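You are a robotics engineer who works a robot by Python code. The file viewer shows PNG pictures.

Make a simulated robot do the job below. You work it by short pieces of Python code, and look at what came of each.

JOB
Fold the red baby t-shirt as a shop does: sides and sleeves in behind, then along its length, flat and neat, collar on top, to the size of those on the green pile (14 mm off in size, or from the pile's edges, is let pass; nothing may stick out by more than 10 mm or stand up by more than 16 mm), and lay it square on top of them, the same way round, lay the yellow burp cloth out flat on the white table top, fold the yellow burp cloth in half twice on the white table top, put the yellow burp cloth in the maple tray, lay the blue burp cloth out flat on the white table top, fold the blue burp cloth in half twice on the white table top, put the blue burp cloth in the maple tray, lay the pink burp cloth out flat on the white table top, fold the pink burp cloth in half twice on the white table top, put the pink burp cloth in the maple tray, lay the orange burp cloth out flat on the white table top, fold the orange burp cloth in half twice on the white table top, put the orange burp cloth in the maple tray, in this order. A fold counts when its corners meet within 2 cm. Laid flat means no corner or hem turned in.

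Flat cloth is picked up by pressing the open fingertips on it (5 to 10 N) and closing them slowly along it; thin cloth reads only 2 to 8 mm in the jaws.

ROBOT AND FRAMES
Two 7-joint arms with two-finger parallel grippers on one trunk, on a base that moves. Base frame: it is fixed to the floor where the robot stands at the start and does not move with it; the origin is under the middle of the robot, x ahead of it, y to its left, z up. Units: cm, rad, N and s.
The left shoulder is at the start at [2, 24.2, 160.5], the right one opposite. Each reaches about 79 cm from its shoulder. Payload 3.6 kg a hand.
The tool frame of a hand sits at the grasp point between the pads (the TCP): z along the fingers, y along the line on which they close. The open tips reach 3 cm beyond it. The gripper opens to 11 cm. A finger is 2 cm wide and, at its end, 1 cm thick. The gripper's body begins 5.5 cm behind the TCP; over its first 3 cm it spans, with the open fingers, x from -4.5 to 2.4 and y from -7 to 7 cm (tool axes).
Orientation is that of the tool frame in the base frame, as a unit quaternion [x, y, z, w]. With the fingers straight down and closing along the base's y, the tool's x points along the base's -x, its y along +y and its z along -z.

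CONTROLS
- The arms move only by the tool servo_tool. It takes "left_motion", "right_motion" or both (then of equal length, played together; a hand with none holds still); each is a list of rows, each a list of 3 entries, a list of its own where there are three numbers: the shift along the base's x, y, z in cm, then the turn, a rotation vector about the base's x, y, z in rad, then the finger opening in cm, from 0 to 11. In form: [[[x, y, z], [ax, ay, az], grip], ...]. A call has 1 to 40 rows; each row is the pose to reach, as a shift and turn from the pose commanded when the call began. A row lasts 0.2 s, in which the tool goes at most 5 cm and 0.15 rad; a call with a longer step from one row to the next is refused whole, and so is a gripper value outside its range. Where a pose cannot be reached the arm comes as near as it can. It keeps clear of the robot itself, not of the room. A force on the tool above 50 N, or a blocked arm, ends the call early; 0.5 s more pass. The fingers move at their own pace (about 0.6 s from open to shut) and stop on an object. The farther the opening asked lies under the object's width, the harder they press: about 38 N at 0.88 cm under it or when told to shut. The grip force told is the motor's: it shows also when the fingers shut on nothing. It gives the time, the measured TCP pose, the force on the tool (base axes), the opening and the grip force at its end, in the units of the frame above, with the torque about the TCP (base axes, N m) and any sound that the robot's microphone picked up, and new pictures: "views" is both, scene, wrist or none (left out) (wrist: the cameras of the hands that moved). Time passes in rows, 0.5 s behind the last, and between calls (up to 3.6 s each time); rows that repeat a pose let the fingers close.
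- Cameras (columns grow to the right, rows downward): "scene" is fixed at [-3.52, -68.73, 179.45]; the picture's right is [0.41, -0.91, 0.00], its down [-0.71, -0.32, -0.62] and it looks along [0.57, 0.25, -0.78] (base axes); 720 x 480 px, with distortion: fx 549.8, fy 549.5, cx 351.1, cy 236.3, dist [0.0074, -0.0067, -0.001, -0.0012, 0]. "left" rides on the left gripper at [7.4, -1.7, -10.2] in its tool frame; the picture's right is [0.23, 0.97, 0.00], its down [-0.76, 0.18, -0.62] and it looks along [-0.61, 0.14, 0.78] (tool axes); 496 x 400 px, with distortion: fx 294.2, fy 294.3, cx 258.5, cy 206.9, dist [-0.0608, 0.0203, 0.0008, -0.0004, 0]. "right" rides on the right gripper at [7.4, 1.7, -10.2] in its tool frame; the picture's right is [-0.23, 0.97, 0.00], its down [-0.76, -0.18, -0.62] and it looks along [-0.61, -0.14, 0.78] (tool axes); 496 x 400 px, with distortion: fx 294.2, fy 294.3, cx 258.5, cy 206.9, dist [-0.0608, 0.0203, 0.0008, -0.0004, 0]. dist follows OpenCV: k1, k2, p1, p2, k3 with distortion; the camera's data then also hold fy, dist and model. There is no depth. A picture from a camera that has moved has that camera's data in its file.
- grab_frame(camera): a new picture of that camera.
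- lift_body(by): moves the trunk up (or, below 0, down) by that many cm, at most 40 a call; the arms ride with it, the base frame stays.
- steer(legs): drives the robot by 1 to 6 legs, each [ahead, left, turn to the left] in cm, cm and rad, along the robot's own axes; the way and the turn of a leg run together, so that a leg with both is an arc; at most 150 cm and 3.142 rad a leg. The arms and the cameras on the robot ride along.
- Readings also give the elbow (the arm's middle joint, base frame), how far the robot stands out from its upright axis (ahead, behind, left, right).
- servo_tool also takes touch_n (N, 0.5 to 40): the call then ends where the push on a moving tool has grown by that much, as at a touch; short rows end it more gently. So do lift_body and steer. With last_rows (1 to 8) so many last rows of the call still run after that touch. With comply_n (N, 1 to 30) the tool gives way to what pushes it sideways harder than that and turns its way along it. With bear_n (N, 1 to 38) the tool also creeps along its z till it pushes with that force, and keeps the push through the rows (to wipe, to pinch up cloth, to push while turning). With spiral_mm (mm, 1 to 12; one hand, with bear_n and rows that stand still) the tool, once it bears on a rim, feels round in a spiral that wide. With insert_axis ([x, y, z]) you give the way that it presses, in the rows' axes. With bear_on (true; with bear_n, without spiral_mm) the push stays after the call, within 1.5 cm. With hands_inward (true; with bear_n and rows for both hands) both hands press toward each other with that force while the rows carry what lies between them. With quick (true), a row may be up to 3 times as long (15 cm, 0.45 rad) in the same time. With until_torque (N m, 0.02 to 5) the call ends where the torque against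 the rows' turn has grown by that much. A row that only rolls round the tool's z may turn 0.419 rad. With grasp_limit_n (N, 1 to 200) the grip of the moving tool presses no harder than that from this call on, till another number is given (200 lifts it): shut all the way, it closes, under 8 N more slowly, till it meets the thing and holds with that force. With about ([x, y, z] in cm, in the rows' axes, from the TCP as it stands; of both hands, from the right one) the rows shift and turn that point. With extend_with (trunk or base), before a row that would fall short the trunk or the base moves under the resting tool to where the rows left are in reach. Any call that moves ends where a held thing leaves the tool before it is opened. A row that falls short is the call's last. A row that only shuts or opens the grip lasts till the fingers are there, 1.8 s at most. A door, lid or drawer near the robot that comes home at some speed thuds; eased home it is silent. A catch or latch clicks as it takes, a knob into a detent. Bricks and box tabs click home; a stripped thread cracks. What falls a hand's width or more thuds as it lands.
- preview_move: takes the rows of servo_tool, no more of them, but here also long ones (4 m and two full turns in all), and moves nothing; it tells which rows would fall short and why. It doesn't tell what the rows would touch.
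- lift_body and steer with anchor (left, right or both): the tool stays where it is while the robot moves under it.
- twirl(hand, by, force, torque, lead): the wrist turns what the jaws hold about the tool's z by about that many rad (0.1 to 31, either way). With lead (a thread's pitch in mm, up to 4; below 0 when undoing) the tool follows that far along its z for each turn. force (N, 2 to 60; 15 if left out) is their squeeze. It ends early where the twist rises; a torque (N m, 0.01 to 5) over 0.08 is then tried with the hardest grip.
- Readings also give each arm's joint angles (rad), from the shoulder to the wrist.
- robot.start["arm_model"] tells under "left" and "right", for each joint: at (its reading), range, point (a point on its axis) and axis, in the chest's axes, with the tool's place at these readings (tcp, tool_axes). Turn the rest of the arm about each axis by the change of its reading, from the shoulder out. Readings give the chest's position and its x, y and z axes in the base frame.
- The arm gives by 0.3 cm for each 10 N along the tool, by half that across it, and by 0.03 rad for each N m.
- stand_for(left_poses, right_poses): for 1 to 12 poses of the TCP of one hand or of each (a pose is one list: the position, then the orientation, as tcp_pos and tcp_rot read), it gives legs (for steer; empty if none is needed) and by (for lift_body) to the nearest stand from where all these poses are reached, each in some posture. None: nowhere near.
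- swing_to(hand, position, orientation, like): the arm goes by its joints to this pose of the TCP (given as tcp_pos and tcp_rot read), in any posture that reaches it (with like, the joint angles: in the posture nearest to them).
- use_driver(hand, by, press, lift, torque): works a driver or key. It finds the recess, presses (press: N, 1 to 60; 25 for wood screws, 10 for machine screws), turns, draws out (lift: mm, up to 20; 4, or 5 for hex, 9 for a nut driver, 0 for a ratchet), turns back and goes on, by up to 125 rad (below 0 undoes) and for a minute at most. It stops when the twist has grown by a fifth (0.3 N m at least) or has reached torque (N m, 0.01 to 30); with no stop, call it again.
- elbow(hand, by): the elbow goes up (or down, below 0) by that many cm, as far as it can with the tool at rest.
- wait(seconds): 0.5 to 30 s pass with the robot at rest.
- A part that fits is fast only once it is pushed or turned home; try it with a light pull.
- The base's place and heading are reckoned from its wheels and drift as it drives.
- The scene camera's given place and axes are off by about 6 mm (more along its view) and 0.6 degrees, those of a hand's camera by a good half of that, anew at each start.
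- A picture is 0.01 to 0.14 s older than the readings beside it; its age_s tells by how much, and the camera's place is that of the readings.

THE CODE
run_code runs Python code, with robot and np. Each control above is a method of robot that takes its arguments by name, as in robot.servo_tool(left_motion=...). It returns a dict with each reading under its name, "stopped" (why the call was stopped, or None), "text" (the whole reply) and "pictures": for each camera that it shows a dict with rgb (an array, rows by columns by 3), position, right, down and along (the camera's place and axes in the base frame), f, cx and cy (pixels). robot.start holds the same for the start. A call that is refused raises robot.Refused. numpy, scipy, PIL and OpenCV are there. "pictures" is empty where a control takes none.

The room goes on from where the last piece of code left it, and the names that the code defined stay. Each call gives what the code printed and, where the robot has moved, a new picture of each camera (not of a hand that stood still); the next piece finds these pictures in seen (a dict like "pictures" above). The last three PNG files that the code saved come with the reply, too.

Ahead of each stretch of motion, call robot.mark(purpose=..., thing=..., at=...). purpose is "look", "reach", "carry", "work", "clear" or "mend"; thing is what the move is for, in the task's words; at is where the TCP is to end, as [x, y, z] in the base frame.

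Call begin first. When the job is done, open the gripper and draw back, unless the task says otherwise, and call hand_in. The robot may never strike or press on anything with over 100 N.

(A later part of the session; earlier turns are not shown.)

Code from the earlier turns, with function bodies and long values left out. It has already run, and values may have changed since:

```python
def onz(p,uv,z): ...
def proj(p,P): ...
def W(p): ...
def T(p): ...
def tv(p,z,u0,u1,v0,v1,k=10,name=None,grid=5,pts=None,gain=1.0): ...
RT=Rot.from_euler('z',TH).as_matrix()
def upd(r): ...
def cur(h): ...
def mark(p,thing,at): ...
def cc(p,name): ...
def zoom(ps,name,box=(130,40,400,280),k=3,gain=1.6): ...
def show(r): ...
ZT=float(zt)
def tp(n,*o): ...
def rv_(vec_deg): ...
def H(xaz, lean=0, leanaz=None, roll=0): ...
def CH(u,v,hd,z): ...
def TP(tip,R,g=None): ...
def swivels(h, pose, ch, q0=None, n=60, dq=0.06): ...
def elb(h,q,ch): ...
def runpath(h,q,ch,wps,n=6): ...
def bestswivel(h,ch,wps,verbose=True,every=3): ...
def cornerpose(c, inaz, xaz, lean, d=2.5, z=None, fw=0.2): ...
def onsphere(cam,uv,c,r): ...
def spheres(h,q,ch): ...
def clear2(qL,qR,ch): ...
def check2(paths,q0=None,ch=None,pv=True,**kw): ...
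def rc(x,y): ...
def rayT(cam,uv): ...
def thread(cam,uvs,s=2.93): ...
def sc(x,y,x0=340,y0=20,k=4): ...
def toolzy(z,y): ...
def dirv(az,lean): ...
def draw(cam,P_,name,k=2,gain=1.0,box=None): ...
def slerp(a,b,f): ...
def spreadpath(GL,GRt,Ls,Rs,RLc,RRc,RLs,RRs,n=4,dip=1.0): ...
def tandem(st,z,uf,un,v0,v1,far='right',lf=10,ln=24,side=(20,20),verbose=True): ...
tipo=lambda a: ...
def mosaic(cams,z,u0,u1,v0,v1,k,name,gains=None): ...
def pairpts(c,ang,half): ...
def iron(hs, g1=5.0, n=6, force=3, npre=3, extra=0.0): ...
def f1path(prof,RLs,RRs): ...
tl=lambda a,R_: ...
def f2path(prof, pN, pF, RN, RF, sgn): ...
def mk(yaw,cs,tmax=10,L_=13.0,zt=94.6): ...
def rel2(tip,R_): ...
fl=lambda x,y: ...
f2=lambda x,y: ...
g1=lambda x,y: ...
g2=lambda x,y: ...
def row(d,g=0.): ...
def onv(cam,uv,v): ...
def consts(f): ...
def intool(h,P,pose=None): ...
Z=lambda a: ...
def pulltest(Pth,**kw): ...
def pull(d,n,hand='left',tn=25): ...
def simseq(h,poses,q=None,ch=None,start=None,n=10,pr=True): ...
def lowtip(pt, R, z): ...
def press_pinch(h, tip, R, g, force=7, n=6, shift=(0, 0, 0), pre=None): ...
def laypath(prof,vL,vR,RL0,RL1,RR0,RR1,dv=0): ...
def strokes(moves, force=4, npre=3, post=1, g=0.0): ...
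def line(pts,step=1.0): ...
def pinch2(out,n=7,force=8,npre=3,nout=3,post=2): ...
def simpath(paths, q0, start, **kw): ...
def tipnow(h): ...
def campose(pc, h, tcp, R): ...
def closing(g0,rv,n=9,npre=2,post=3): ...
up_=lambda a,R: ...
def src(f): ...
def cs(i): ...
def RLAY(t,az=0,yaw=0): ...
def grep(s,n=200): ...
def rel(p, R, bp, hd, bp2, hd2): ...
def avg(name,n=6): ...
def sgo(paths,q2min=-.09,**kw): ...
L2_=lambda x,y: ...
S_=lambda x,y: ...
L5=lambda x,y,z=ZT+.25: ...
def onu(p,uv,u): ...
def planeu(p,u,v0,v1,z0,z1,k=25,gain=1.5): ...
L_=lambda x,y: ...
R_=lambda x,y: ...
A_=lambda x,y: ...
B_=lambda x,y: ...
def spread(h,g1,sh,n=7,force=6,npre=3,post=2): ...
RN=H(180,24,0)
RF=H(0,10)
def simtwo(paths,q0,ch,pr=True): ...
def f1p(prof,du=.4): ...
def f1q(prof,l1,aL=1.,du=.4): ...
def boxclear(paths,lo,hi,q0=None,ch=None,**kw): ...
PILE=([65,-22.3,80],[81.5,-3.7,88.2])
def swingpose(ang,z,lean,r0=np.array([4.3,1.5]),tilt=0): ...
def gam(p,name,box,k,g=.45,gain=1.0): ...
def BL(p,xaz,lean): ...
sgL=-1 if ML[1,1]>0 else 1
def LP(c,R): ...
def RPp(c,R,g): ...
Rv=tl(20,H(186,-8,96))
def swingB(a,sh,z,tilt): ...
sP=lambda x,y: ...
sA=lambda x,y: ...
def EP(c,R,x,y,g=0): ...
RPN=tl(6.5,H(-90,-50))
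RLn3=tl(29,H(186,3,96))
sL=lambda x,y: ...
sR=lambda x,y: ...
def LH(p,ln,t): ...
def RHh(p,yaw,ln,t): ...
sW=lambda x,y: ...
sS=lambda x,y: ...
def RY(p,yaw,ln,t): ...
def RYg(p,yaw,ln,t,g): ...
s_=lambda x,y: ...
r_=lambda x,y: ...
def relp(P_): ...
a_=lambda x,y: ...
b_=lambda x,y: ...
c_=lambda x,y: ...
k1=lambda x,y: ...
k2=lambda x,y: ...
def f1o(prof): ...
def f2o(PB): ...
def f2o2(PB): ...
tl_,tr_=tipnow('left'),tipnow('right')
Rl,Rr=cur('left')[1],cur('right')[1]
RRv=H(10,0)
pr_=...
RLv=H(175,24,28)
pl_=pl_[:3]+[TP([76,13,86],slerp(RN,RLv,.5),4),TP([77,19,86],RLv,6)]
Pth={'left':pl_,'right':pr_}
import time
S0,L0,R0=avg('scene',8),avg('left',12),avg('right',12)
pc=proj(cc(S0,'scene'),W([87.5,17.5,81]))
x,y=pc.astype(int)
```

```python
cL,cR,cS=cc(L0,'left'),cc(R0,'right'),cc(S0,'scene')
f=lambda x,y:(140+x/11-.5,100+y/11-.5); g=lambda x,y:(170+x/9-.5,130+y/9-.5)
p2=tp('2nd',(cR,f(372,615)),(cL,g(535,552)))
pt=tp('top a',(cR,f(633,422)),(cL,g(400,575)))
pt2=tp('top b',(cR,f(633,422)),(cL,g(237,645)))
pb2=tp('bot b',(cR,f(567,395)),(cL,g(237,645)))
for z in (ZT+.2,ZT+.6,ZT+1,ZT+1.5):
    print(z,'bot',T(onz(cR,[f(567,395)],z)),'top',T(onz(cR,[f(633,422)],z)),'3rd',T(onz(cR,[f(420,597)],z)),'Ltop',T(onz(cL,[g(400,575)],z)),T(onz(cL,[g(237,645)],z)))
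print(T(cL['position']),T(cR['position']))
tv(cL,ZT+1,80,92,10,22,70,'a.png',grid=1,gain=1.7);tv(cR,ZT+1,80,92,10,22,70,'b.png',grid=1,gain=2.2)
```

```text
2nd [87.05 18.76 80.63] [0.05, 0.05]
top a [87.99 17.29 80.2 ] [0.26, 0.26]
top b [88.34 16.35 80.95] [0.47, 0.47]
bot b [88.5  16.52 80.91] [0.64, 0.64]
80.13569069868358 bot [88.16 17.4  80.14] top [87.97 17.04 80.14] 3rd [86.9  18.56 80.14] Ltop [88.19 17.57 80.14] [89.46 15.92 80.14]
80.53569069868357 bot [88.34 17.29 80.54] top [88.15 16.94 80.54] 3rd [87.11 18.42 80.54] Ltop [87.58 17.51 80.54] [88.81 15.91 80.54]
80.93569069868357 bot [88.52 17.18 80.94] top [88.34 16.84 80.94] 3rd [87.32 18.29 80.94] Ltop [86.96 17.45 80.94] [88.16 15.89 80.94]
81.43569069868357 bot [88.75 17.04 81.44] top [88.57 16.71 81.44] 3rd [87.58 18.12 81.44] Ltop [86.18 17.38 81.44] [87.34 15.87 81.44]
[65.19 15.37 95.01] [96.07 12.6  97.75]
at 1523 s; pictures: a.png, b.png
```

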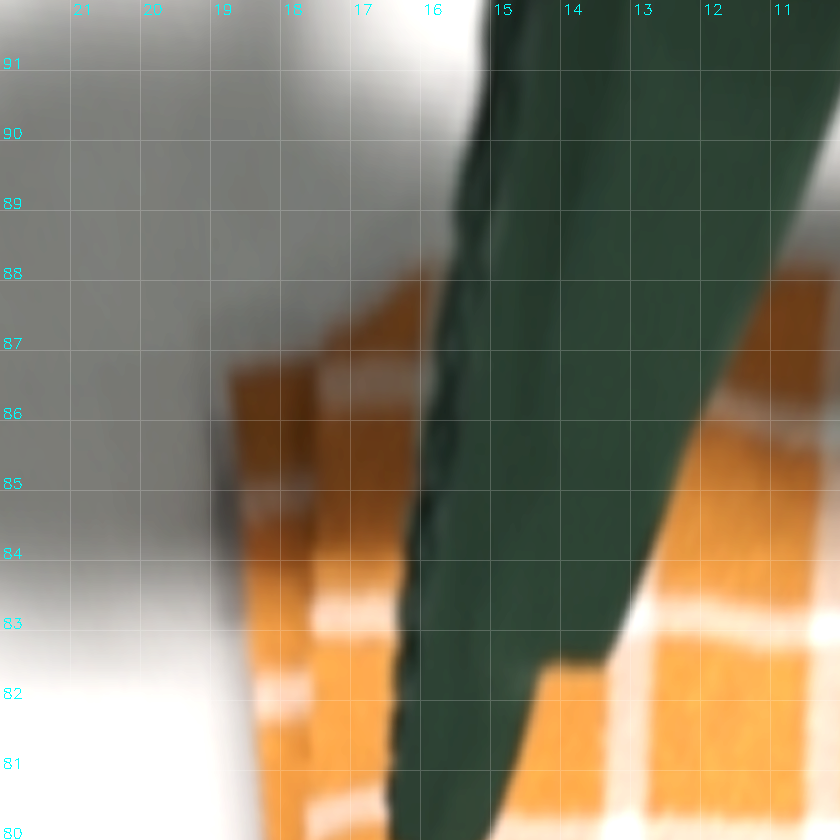

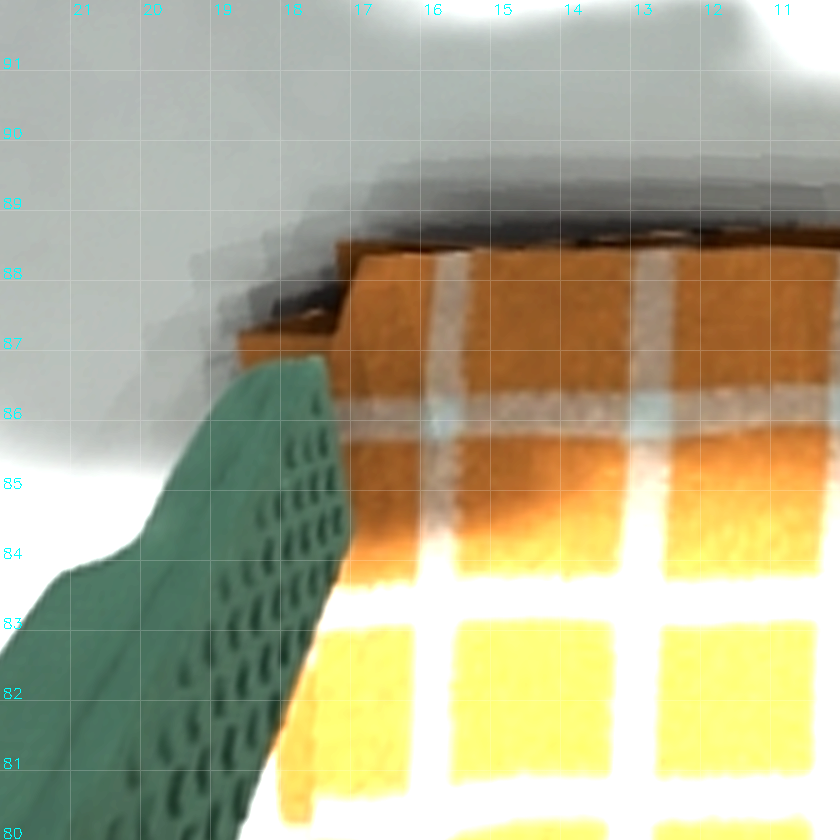

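```python
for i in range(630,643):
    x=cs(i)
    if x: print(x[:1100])
print(RT.T@RPN.as_matrix(),RT.T@RLn3.as_matrix(),sgL)
mosaic([cS,cL,cR],ZT+1,70,94,0,26,26,'m.png',gains=[1.5,1.6,1.3])
```

```text
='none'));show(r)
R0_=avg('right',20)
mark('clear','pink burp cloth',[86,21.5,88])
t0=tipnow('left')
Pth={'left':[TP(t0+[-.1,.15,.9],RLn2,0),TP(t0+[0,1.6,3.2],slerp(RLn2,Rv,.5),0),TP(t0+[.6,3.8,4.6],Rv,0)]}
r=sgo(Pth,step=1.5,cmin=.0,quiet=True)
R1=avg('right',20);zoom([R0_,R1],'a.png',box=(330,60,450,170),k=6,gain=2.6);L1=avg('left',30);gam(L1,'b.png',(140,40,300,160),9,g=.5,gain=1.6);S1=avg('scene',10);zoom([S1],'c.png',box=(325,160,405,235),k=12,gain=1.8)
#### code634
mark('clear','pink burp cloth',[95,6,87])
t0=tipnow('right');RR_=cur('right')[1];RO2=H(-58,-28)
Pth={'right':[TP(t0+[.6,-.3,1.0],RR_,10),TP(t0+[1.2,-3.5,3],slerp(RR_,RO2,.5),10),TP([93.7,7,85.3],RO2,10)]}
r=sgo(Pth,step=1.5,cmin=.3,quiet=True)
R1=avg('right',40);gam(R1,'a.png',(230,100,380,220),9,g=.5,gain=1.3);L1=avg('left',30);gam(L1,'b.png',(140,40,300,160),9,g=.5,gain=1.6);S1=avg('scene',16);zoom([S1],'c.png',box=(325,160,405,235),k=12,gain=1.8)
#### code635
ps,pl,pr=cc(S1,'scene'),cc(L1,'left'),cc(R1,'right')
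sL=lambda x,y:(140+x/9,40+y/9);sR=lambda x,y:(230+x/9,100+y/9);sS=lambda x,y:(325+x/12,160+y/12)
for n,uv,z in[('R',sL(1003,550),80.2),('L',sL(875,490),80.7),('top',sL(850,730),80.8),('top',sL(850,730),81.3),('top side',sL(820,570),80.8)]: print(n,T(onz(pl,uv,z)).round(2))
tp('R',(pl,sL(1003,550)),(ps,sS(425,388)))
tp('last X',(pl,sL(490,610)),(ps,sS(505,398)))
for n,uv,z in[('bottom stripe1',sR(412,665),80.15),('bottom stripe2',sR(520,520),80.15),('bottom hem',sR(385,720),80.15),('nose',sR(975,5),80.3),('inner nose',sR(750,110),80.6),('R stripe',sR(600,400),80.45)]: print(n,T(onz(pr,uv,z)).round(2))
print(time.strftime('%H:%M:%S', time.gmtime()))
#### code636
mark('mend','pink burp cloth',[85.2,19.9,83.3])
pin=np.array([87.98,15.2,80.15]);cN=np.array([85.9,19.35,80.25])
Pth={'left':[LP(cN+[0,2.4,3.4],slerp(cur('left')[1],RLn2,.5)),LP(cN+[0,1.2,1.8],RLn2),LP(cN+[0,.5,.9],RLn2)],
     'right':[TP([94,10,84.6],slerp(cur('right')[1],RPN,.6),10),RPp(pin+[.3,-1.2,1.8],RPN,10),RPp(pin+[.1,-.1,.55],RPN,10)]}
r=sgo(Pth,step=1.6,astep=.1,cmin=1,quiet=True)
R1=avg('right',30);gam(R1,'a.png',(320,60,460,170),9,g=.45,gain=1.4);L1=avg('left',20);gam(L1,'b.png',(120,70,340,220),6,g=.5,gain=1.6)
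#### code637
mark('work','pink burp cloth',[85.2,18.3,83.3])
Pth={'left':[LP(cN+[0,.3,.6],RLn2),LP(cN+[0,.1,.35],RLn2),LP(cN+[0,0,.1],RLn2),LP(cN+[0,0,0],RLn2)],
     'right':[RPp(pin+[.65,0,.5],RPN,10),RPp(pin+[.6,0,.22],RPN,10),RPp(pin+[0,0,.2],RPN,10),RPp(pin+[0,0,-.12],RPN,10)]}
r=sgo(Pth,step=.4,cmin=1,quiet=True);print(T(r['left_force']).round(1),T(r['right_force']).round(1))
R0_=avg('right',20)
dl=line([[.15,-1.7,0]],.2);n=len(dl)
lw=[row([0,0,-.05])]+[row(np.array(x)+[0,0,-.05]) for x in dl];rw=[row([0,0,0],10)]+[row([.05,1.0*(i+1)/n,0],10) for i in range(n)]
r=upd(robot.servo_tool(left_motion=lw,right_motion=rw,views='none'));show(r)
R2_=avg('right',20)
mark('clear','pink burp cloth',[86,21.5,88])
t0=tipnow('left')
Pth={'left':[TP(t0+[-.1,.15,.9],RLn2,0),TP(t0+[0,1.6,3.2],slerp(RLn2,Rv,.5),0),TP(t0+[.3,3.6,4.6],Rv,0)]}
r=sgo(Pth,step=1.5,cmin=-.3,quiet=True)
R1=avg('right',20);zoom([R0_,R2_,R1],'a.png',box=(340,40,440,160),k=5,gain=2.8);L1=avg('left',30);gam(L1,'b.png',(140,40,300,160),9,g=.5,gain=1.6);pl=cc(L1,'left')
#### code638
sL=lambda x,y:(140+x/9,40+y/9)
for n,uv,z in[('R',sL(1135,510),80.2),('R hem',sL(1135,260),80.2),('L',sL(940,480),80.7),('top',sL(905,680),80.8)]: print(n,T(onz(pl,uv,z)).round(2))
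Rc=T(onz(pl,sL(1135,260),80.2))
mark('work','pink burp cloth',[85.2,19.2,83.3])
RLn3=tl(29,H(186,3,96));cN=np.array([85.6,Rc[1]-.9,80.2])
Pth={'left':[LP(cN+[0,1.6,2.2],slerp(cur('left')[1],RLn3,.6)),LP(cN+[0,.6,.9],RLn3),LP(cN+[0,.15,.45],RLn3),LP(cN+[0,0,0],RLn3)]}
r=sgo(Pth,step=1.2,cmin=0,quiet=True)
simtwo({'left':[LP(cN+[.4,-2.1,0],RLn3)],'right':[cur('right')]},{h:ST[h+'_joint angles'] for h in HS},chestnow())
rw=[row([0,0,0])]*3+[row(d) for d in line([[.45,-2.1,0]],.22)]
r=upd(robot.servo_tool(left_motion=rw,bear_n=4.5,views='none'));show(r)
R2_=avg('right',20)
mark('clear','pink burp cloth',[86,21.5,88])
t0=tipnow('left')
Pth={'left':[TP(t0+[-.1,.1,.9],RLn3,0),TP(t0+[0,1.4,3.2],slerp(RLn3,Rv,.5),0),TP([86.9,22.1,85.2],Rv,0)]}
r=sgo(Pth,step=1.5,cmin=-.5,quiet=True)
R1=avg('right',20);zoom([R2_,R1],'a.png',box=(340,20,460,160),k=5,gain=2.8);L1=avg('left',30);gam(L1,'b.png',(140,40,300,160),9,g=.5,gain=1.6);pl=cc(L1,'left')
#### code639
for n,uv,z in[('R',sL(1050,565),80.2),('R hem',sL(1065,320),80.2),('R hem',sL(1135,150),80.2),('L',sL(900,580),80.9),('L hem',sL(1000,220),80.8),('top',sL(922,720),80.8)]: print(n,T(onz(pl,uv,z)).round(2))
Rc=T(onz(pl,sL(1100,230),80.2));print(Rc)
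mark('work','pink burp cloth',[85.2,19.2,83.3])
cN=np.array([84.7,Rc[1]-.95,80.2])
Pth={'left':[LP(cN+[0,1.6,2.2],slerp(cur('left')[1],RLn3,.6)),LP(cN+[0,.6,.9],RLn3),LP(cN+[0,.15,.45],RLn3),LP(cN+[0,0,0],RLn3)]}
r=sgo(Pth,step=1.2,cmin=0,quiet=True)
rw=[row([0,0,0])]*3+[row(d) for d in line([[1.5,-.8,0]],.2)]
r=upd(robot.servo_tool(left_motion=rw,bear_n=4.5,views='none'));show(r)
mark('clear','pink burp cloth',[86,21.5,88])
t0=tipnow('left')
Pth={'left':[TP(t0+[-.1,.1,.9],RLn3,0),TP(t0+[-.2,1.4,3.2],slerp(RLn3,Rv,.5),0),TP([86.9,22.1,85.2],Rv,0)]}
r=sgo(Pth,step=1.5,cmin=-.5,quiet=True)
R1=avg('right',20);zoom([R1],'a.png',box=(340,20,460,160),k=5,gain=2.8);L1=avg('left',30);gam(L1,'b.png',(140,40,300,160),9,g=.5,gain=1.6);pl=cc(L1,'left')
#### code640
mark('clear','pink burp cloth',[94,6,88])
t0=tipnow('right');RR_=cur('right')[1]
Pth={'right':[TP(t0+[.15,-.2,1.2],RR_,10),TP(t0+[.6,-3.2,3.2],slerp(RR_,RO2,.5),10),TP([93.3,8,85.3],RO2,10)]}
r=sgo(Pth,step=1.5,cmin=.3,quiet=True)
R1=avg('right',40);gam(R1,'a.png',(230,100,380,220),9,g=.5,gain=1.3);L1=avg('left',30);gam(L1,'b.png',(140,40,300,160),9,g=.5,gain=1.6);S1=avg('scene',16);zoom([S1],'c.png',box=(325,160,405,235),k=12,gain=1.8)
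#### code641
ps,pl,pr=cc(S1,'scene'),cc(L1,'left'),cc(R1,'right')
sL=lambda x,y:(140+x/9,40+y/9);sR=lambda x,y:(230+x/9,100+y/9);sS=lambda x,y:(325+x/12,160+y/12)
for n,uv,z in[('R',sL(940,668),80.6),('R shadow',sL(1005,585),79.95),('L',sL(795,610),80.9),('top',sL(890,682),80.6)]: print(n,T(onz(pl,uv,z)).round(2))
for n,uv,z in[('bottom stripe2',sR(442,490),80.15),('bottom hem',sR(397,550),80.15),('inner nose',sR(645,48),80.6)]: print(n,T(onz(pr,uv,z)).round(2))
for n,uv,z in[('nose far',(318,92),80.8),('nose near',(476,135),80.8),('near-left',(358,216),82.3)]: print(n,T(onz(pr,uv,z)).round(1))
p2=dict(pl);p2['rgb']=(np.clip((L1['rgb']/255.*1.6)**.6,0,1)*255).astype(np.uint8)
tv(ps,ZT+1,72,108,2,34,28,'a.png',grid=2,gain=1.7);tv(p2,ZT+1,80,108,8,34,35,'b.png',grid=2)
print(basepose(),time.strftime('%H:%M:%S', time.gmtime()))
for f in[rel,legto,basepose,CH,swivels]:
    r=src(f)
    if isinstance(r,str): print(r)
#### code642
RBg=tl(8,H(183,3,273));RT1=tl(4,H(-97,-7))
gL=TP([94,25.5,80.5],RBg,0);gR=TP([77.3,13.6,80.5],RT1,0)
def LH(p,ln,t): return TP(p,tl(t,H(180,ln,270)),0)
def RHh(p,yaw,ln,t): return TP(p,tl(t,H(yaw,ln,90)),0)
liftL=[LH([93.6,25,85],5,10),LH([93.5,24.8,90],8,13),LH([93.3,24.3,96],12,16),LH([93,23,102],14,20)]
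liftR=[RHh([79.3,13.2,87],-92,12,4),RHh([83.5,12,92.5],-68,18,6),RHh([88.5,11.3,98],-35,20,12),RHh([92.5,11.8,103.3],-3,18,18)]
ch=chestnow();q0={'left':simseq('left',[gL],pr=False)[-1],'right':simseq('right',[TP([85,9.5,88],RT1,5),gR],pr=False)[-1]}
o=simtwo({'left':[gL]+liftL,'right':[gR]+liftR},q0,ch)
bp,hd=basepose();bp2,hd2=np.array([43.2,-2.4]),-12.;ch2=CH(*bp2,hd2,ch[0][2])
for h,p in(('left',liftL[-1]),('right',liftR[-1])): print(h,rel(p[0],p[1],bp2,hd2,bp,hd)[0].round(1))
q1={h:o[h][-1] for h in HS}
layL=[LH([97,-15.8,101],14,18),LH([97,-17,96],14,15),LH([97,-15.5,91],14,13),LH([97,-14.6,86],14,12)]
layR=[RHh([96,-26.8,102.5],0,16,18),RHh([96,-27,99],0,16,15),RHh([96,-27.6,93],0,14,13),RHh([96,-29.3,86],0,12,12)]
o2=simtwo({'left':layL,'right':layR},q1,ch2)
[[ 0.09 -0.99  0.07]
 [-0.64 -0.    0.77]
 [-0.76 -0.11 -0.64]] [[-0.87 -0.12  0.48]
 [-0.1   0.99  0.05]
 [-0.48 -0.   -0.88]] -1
at 1523 s; pictures: none, as the robot has not moved
```

```python
mark('work','orange burp cloth',[85.2,18.5,83.3])
pin=np.array([87.8,14.6,80.4]);cN=np.array([85.4,17.8,80.35])
RLn3=tl(29,H(186,3,96))
Pth={'left':[TP([80.5,19.3,85],slerp(cur('left')[1],RLn3,.5),2),LP(cN+[-.8,.9,2.2],RLn3),LP(cN+[0,.3,1.1],RLn3)],
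     'right':[TP([92.3,10,85.5],slerp(cur('right')[1],RPN,.55),10),RPp(pin+[.5,-1.6,2.2],RPN,10),RPp(pin+[.2,-.2,.9],RPN,10)]}
check2(Pth,pv=False,step=1.8,astep=.12);print(boxclear(Pth,*PILE,step=1.5))
r=sgo(Pth,step=1.8,astep=.12,cmin=.5,q2min=-.15)
R1=avg('right',20);gam(R1,'a.png',(300,40,470,180),7,g=.5,gain=1.4);L1=avg('left',16);gam(L1,'b.png',(120,70,340,220),6,g=.5,gain=1.6)
```

```text
left q_end [ 0.44  0.3  -0.83  1.78  0.65 -1.67  1.2 ] elb [51.  32.6 97.6] | arm max v 39.2, elbow min z 96.1, q2min 0.29 q4min 1.78 q6 -2.30..-1.67 err 0.0
  right q_end [ 1.03  0.4  -1.52  1.27  1.65 -0.46 -0.63] elb [ 81.3 -26.1 108. ] | arm max v 20.1, elbow min z 108.0, q2min 0.07 q4min 1.19 q6 -1.50..-0.46 err 0.0
  clearance 1.9 (13, 19) row 18
{'left': (14.6, 0, 14), 'right': (8.1, 17, 24)}
t=1527.1 stopped: None
  > stops so far: 4, the hardest at 51 N
  left [84.76 18.9  84.57] z [ 0.48  0.06 -0.88] F [-0.72  0.47 -0.1 ] op 0.0 27.5 elb [51.06 32.72 97.64] q [ 0.44  0.3  -0.84  1.78  0.65 -1.68  1.2 ]
  right [93.72 12.67 84.43] z [ 0.07  0.76 -0.64] F [-0.17  0.74 -0.1 ] op 10.04 0.0 elb [ 81.31 -25.96 108.38] q [ 1.03  0.4  -1.52  1.26  1.67 -0.46 -0.65]
at 1527 s; pictures: scene, right, left, a.png, b.png
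```

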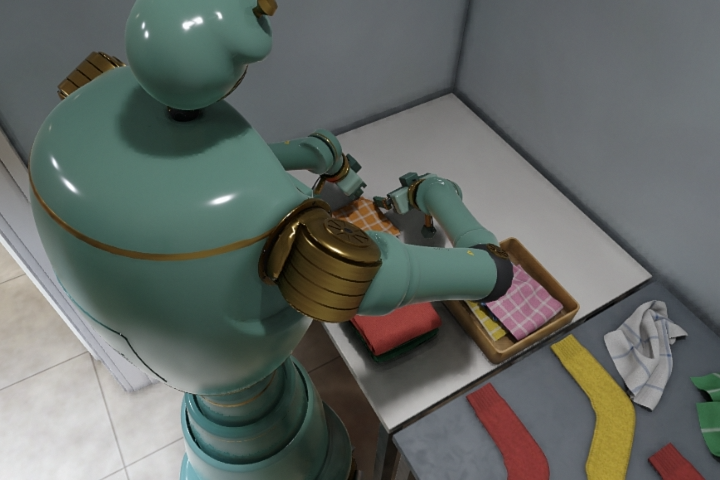

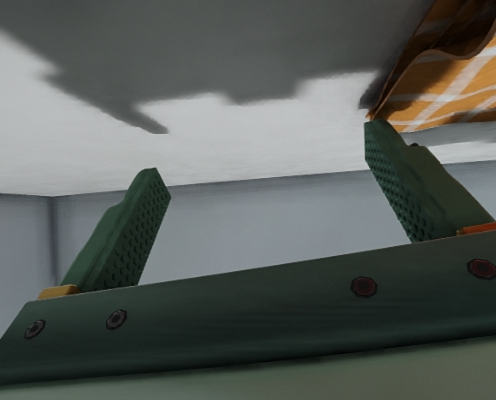

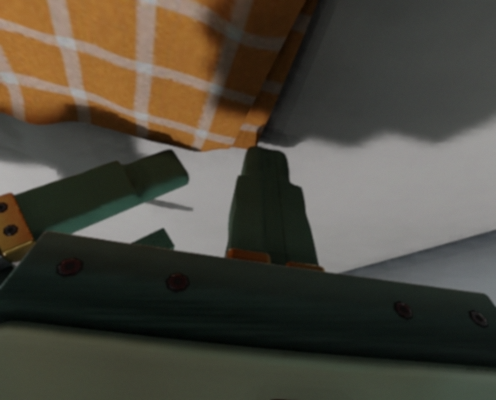

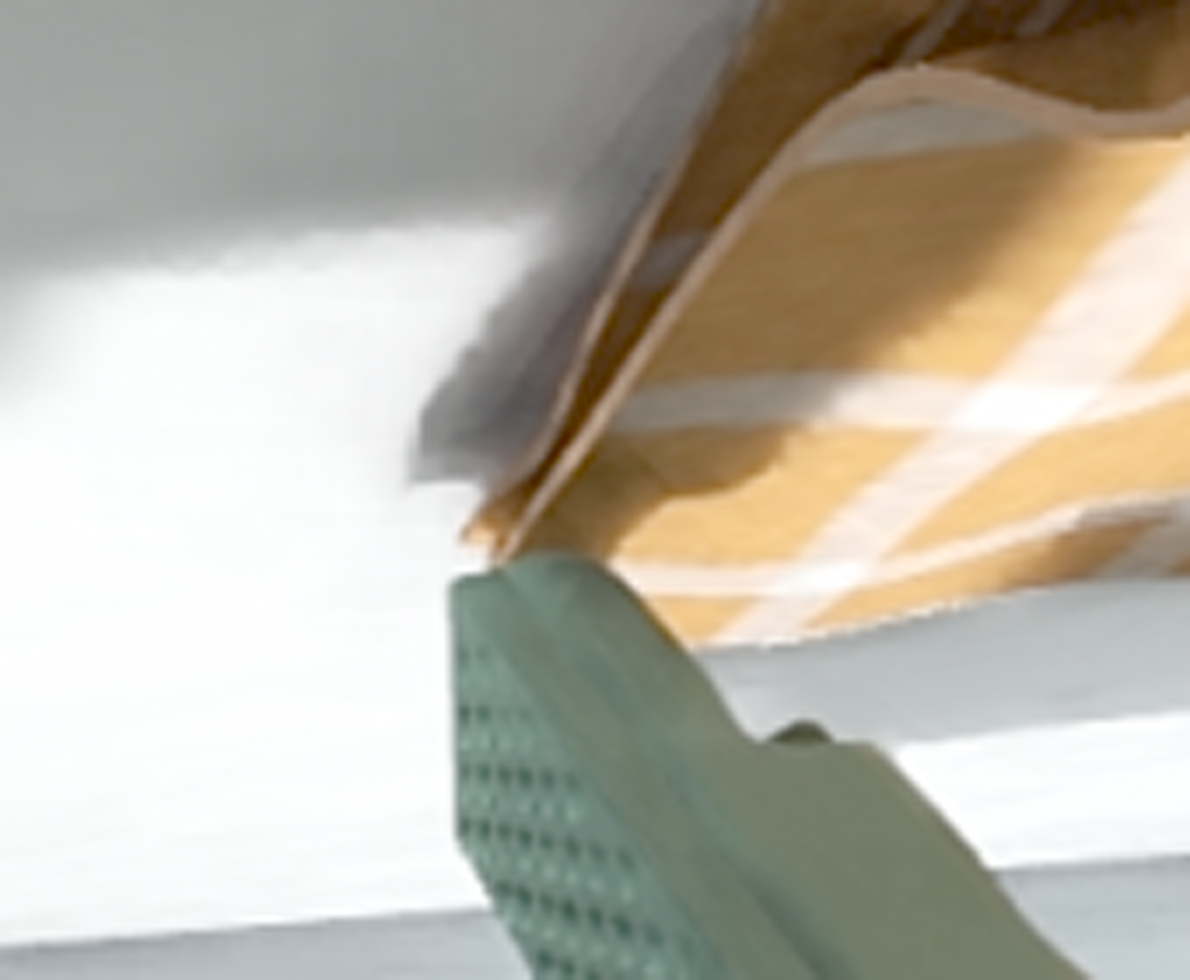

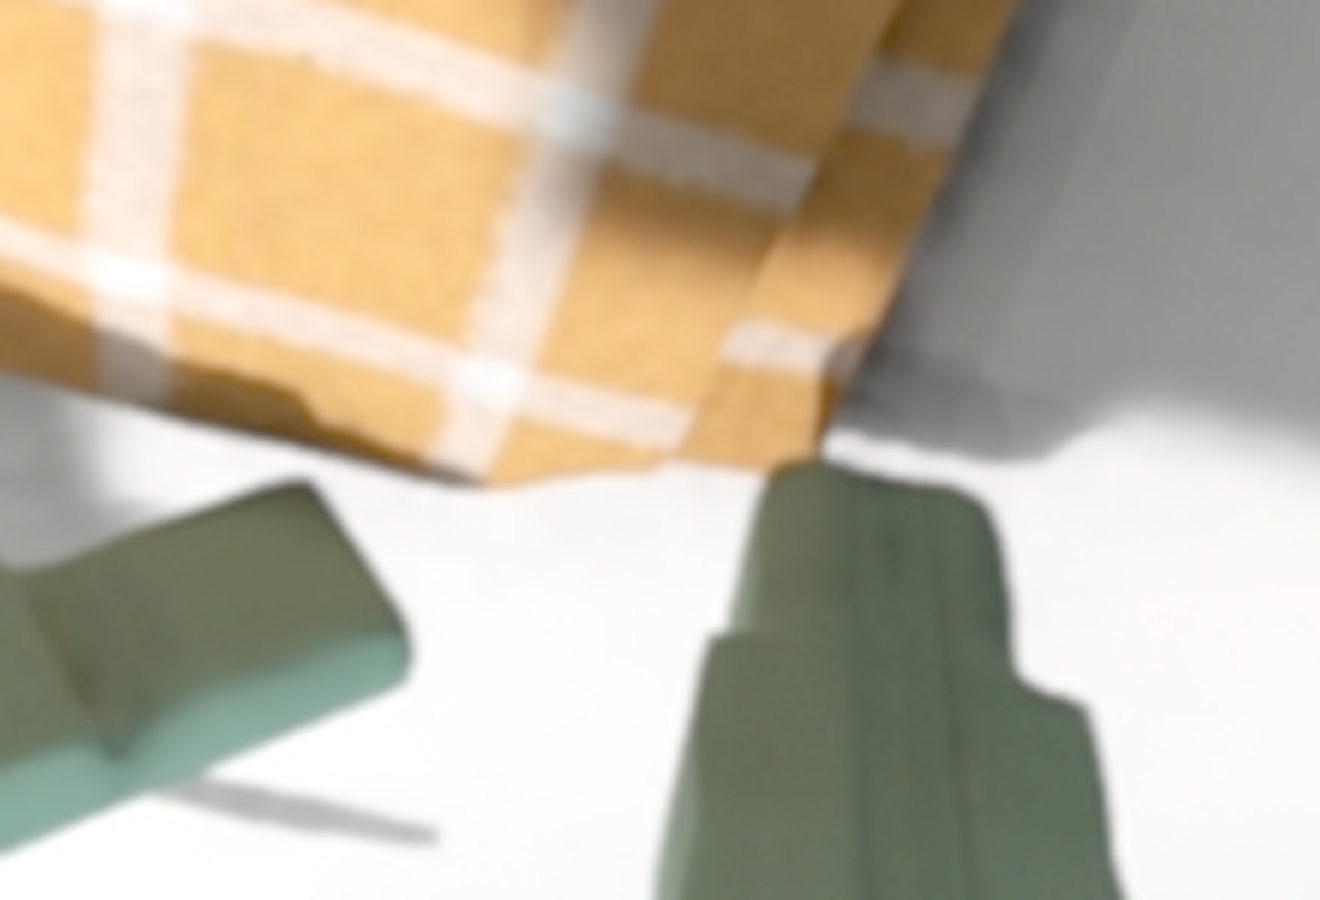

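```python
pl=cc(L1,'left');sL=lambda x,y:(120+x/6,70+y/6)
for n_,uv,z in[('top hem a',sL(725,340),80.9),('top hem b',sL(812,170),81),('top hem c',sL(680,455),80.8),('inner hem a',sL(870,340),80.6),('inner hem b',sL(975,90),80.6),('inner far',sL(760,468),80.6),('top far',sL(485,487),80.6),('top far2',sL(200,425),80.6)]: print(n_,T(onz(pl,uv,z)).round(2))
print(tipnow('left'),tipnow('right'))
tv(pl,80.7,80,92,10,22,70,'a.png',grid=1,gain=1.9);
```

```text
top hem a [84.93 17.41 80.9 ]
top hem b [82.77 17.46 81.  ]
top hem c [86.78 17.48 80.8 ]
inner hem a [84.79 18.56 80.6 ]
inner hem b [82.01 18.33 80.6 ]
inner far [86.94 18.25 80.6 ]
top far [88.43 15.91 80.6 ]
top far2 [88.61 13.23 80.6 ]
[86.21 19.08 81.94] [93.91 14.96 82.5 ]
at 1527 s; pictures: a.png
```

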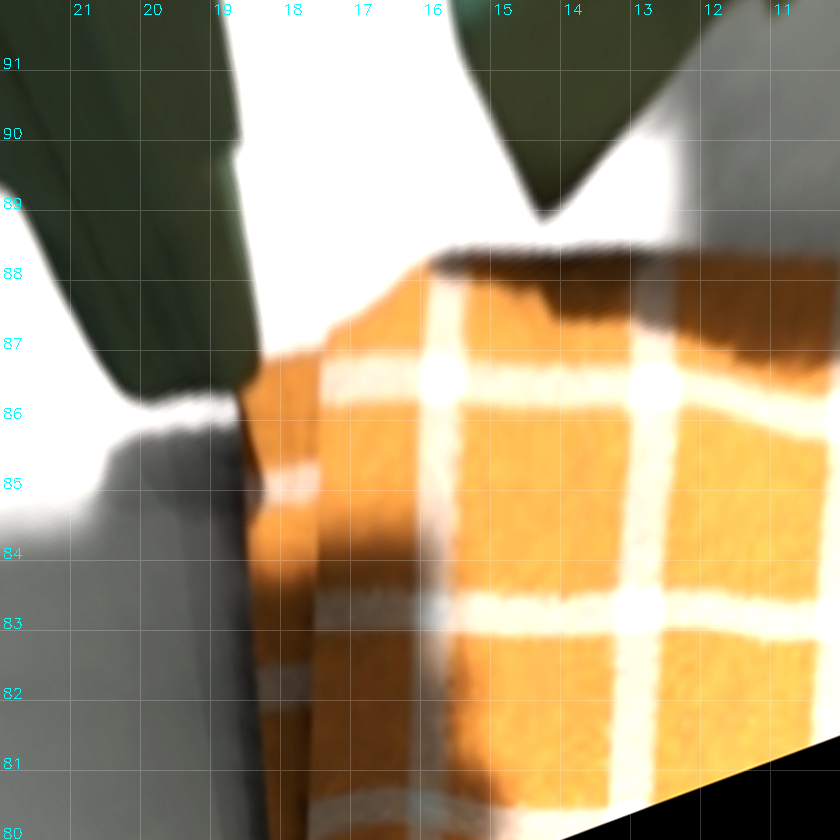

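```python
cN=np.array([85.3,17.65,80.45]);pin=np.array([87.7,14.6,80.3])
Pth={'left':[LP(cN+[0,.1,.5],RLn3),LP(cN+[0,0,.15],RLn3),LP(cN,RLn3)],
     'right':[RPp(pin+[.1,0,.5],RPN,10),RPp(pin+[0,0,.15],RPN,10),RPp(pin+[0,0,-.08],RPN,10)]}
r=sgo(Pth,step=.5,cmin=.3,quiet=True);print(T(r['left_force']).round(1),T(r['right_force']).round(1))
R1=avg('right',16);gam(R1,'a.png',(300,40,470,180),7,g=.5,gain=1.4);L1=avg('left',16);gam(L1,'b.png',(120,70,340,220),6,g=.5,gain=1.6)
```

```text
[-0.5  0.5 -0.7] [0.6 0.1 1.8]
at 1528 s; pictures: scene, right, left, a.png, b.png
```

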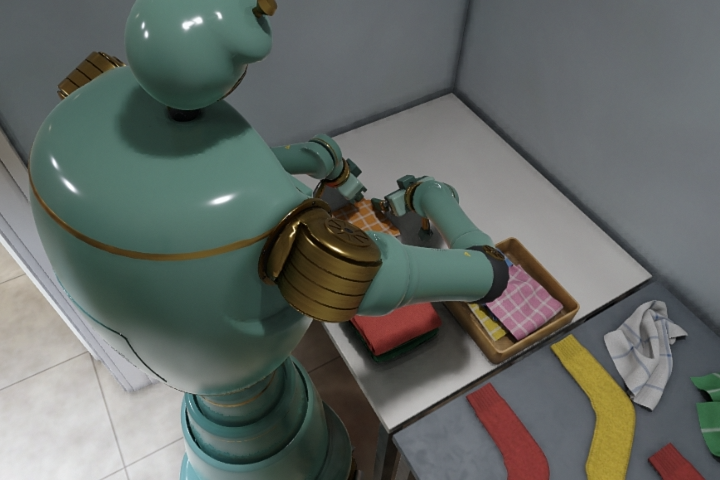

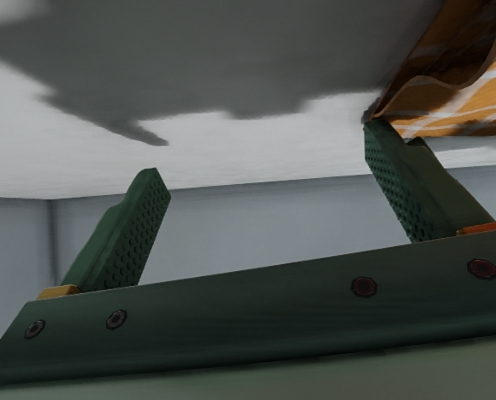

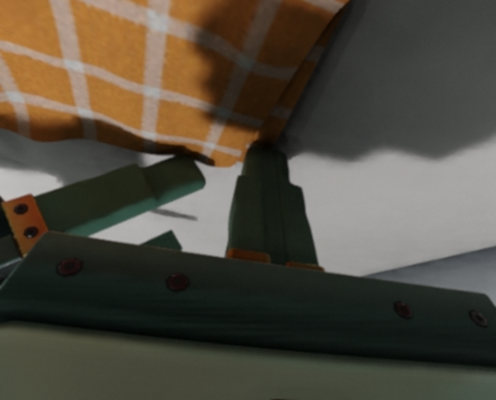

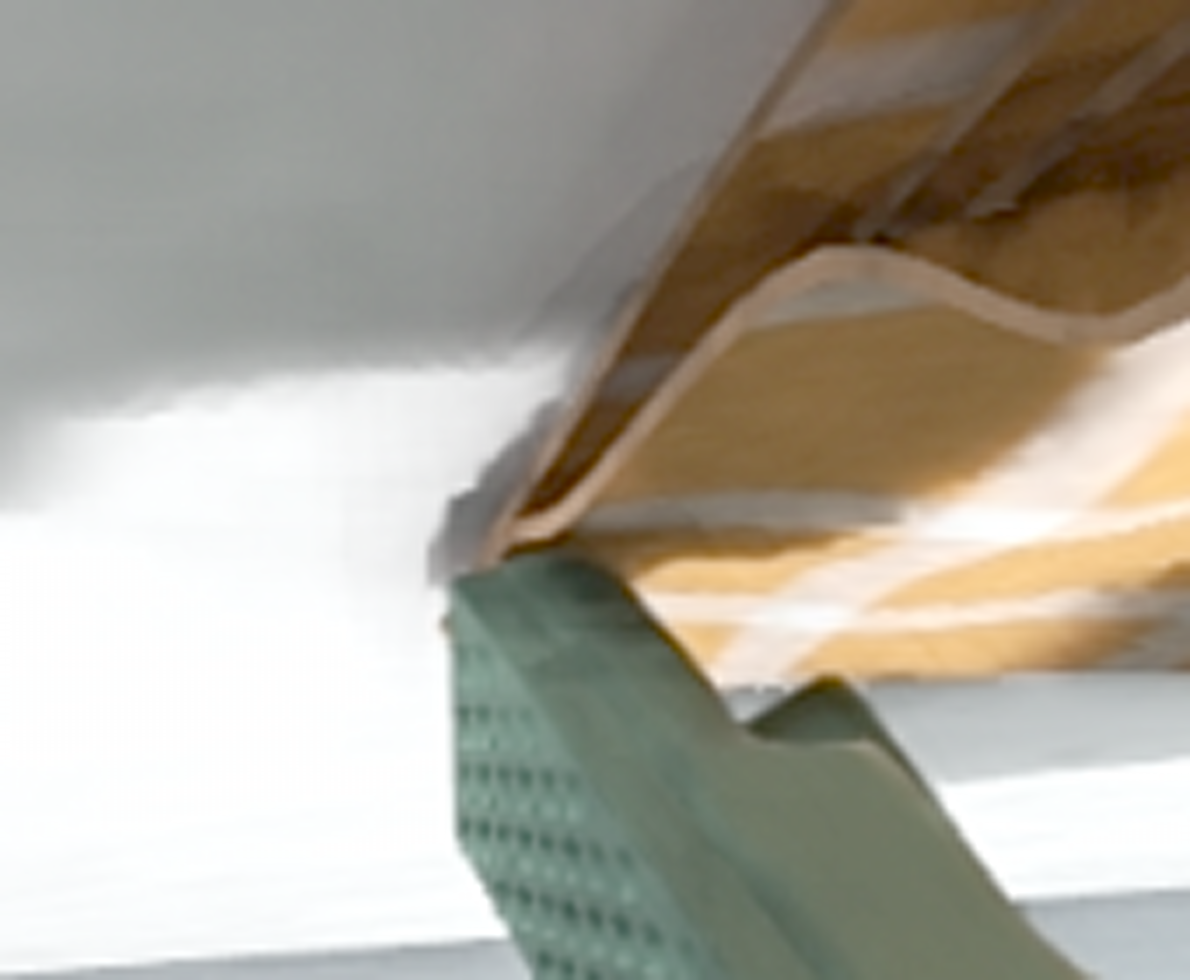

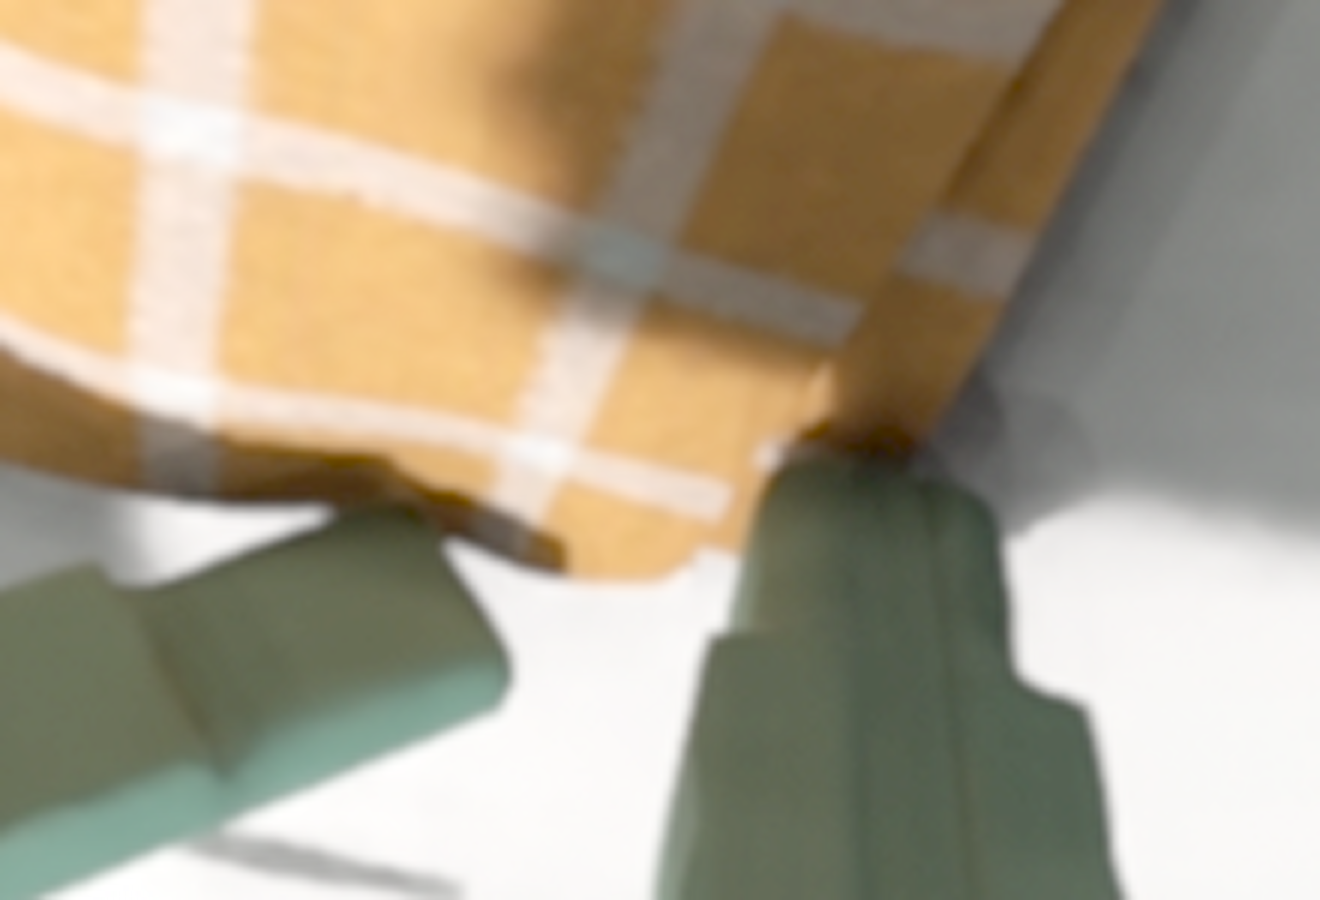

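```python
r=upd(robot.servo_tool(right_motion=[row([0,0,-.15],10)],views='none'));print(T(r['right_force']).round(1))
rw=[row([0,0,0])]*4+[row(d) for d in line([[1.3,-.75,0]],.2)]
r=upd(robot.servo_tool(left_motion=rw,bear_n=4.5,views='none'));show(r)
L2=avg('left',10)
mark('clear','orange burp cloth',[86,21.5,88])
t0=tipnow('left')
Pth={'left':[TP(t0+[-.1,.1,.9],RLn3,0),TP(t0+[-.2,1.4,3.2],slerp(RLn3,Rv,.5),0),TP([86.9,21.1,85.2],Rv,0)]}
check2(Pth,pv=False,step=1.5)
r=sgo(Pth,step=1.5,cmin=-.5,quiet=True)
R1=avg('right',20);gam(R1,'a.png',(300,40,470,180),7,g=.5,gain=1.4);L1=avg('left',20);gam(L1,'b.png',(120,20,320,160),7,g=.5,gain=1.6);gam(L2,'c.png',(120,70,340,220),5,g=.5,gain=1.6)
```

```text
[-0.6 -0.6  5.6]
t=1531.5 stopped: None
  > stops so far: 4, the hardest at 51 N
  left [86.04 17.52 83.45] z [ 0.48  0.05 -0.87] F [-0.33 -0.74  0.7 ] op 0.0 27.1 elb [51.84 31.27 97.47] q [ 0.46  0.25 -0.85  1.69  0.61 -1.61  1.19]
  right [93.51 13.03 83.59] z [ 0.07  0.77 -0.63] F [ 0.82 -0.27  4.4 ] op 10.0 0.0 elb [ 80.97 -25.59 107.15] q [ 1.    0.38 -1.51  1.23  1.68 -0.44 -0.68]
  left q_end [ 0.53  0.34 -0.67  1.76  1.09 -1.8   1.08] elb [53.  34.7 99.3] | arm max v 40.7, elbow min z 97.5, q2min 0.25 q4min 1.71 q6 -1.80..-1.64 err 0.0
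  clearance 0.0 (13, 19) row 0
at 1534 s; pictures: scene, left, a.png, b.png, c.png
```

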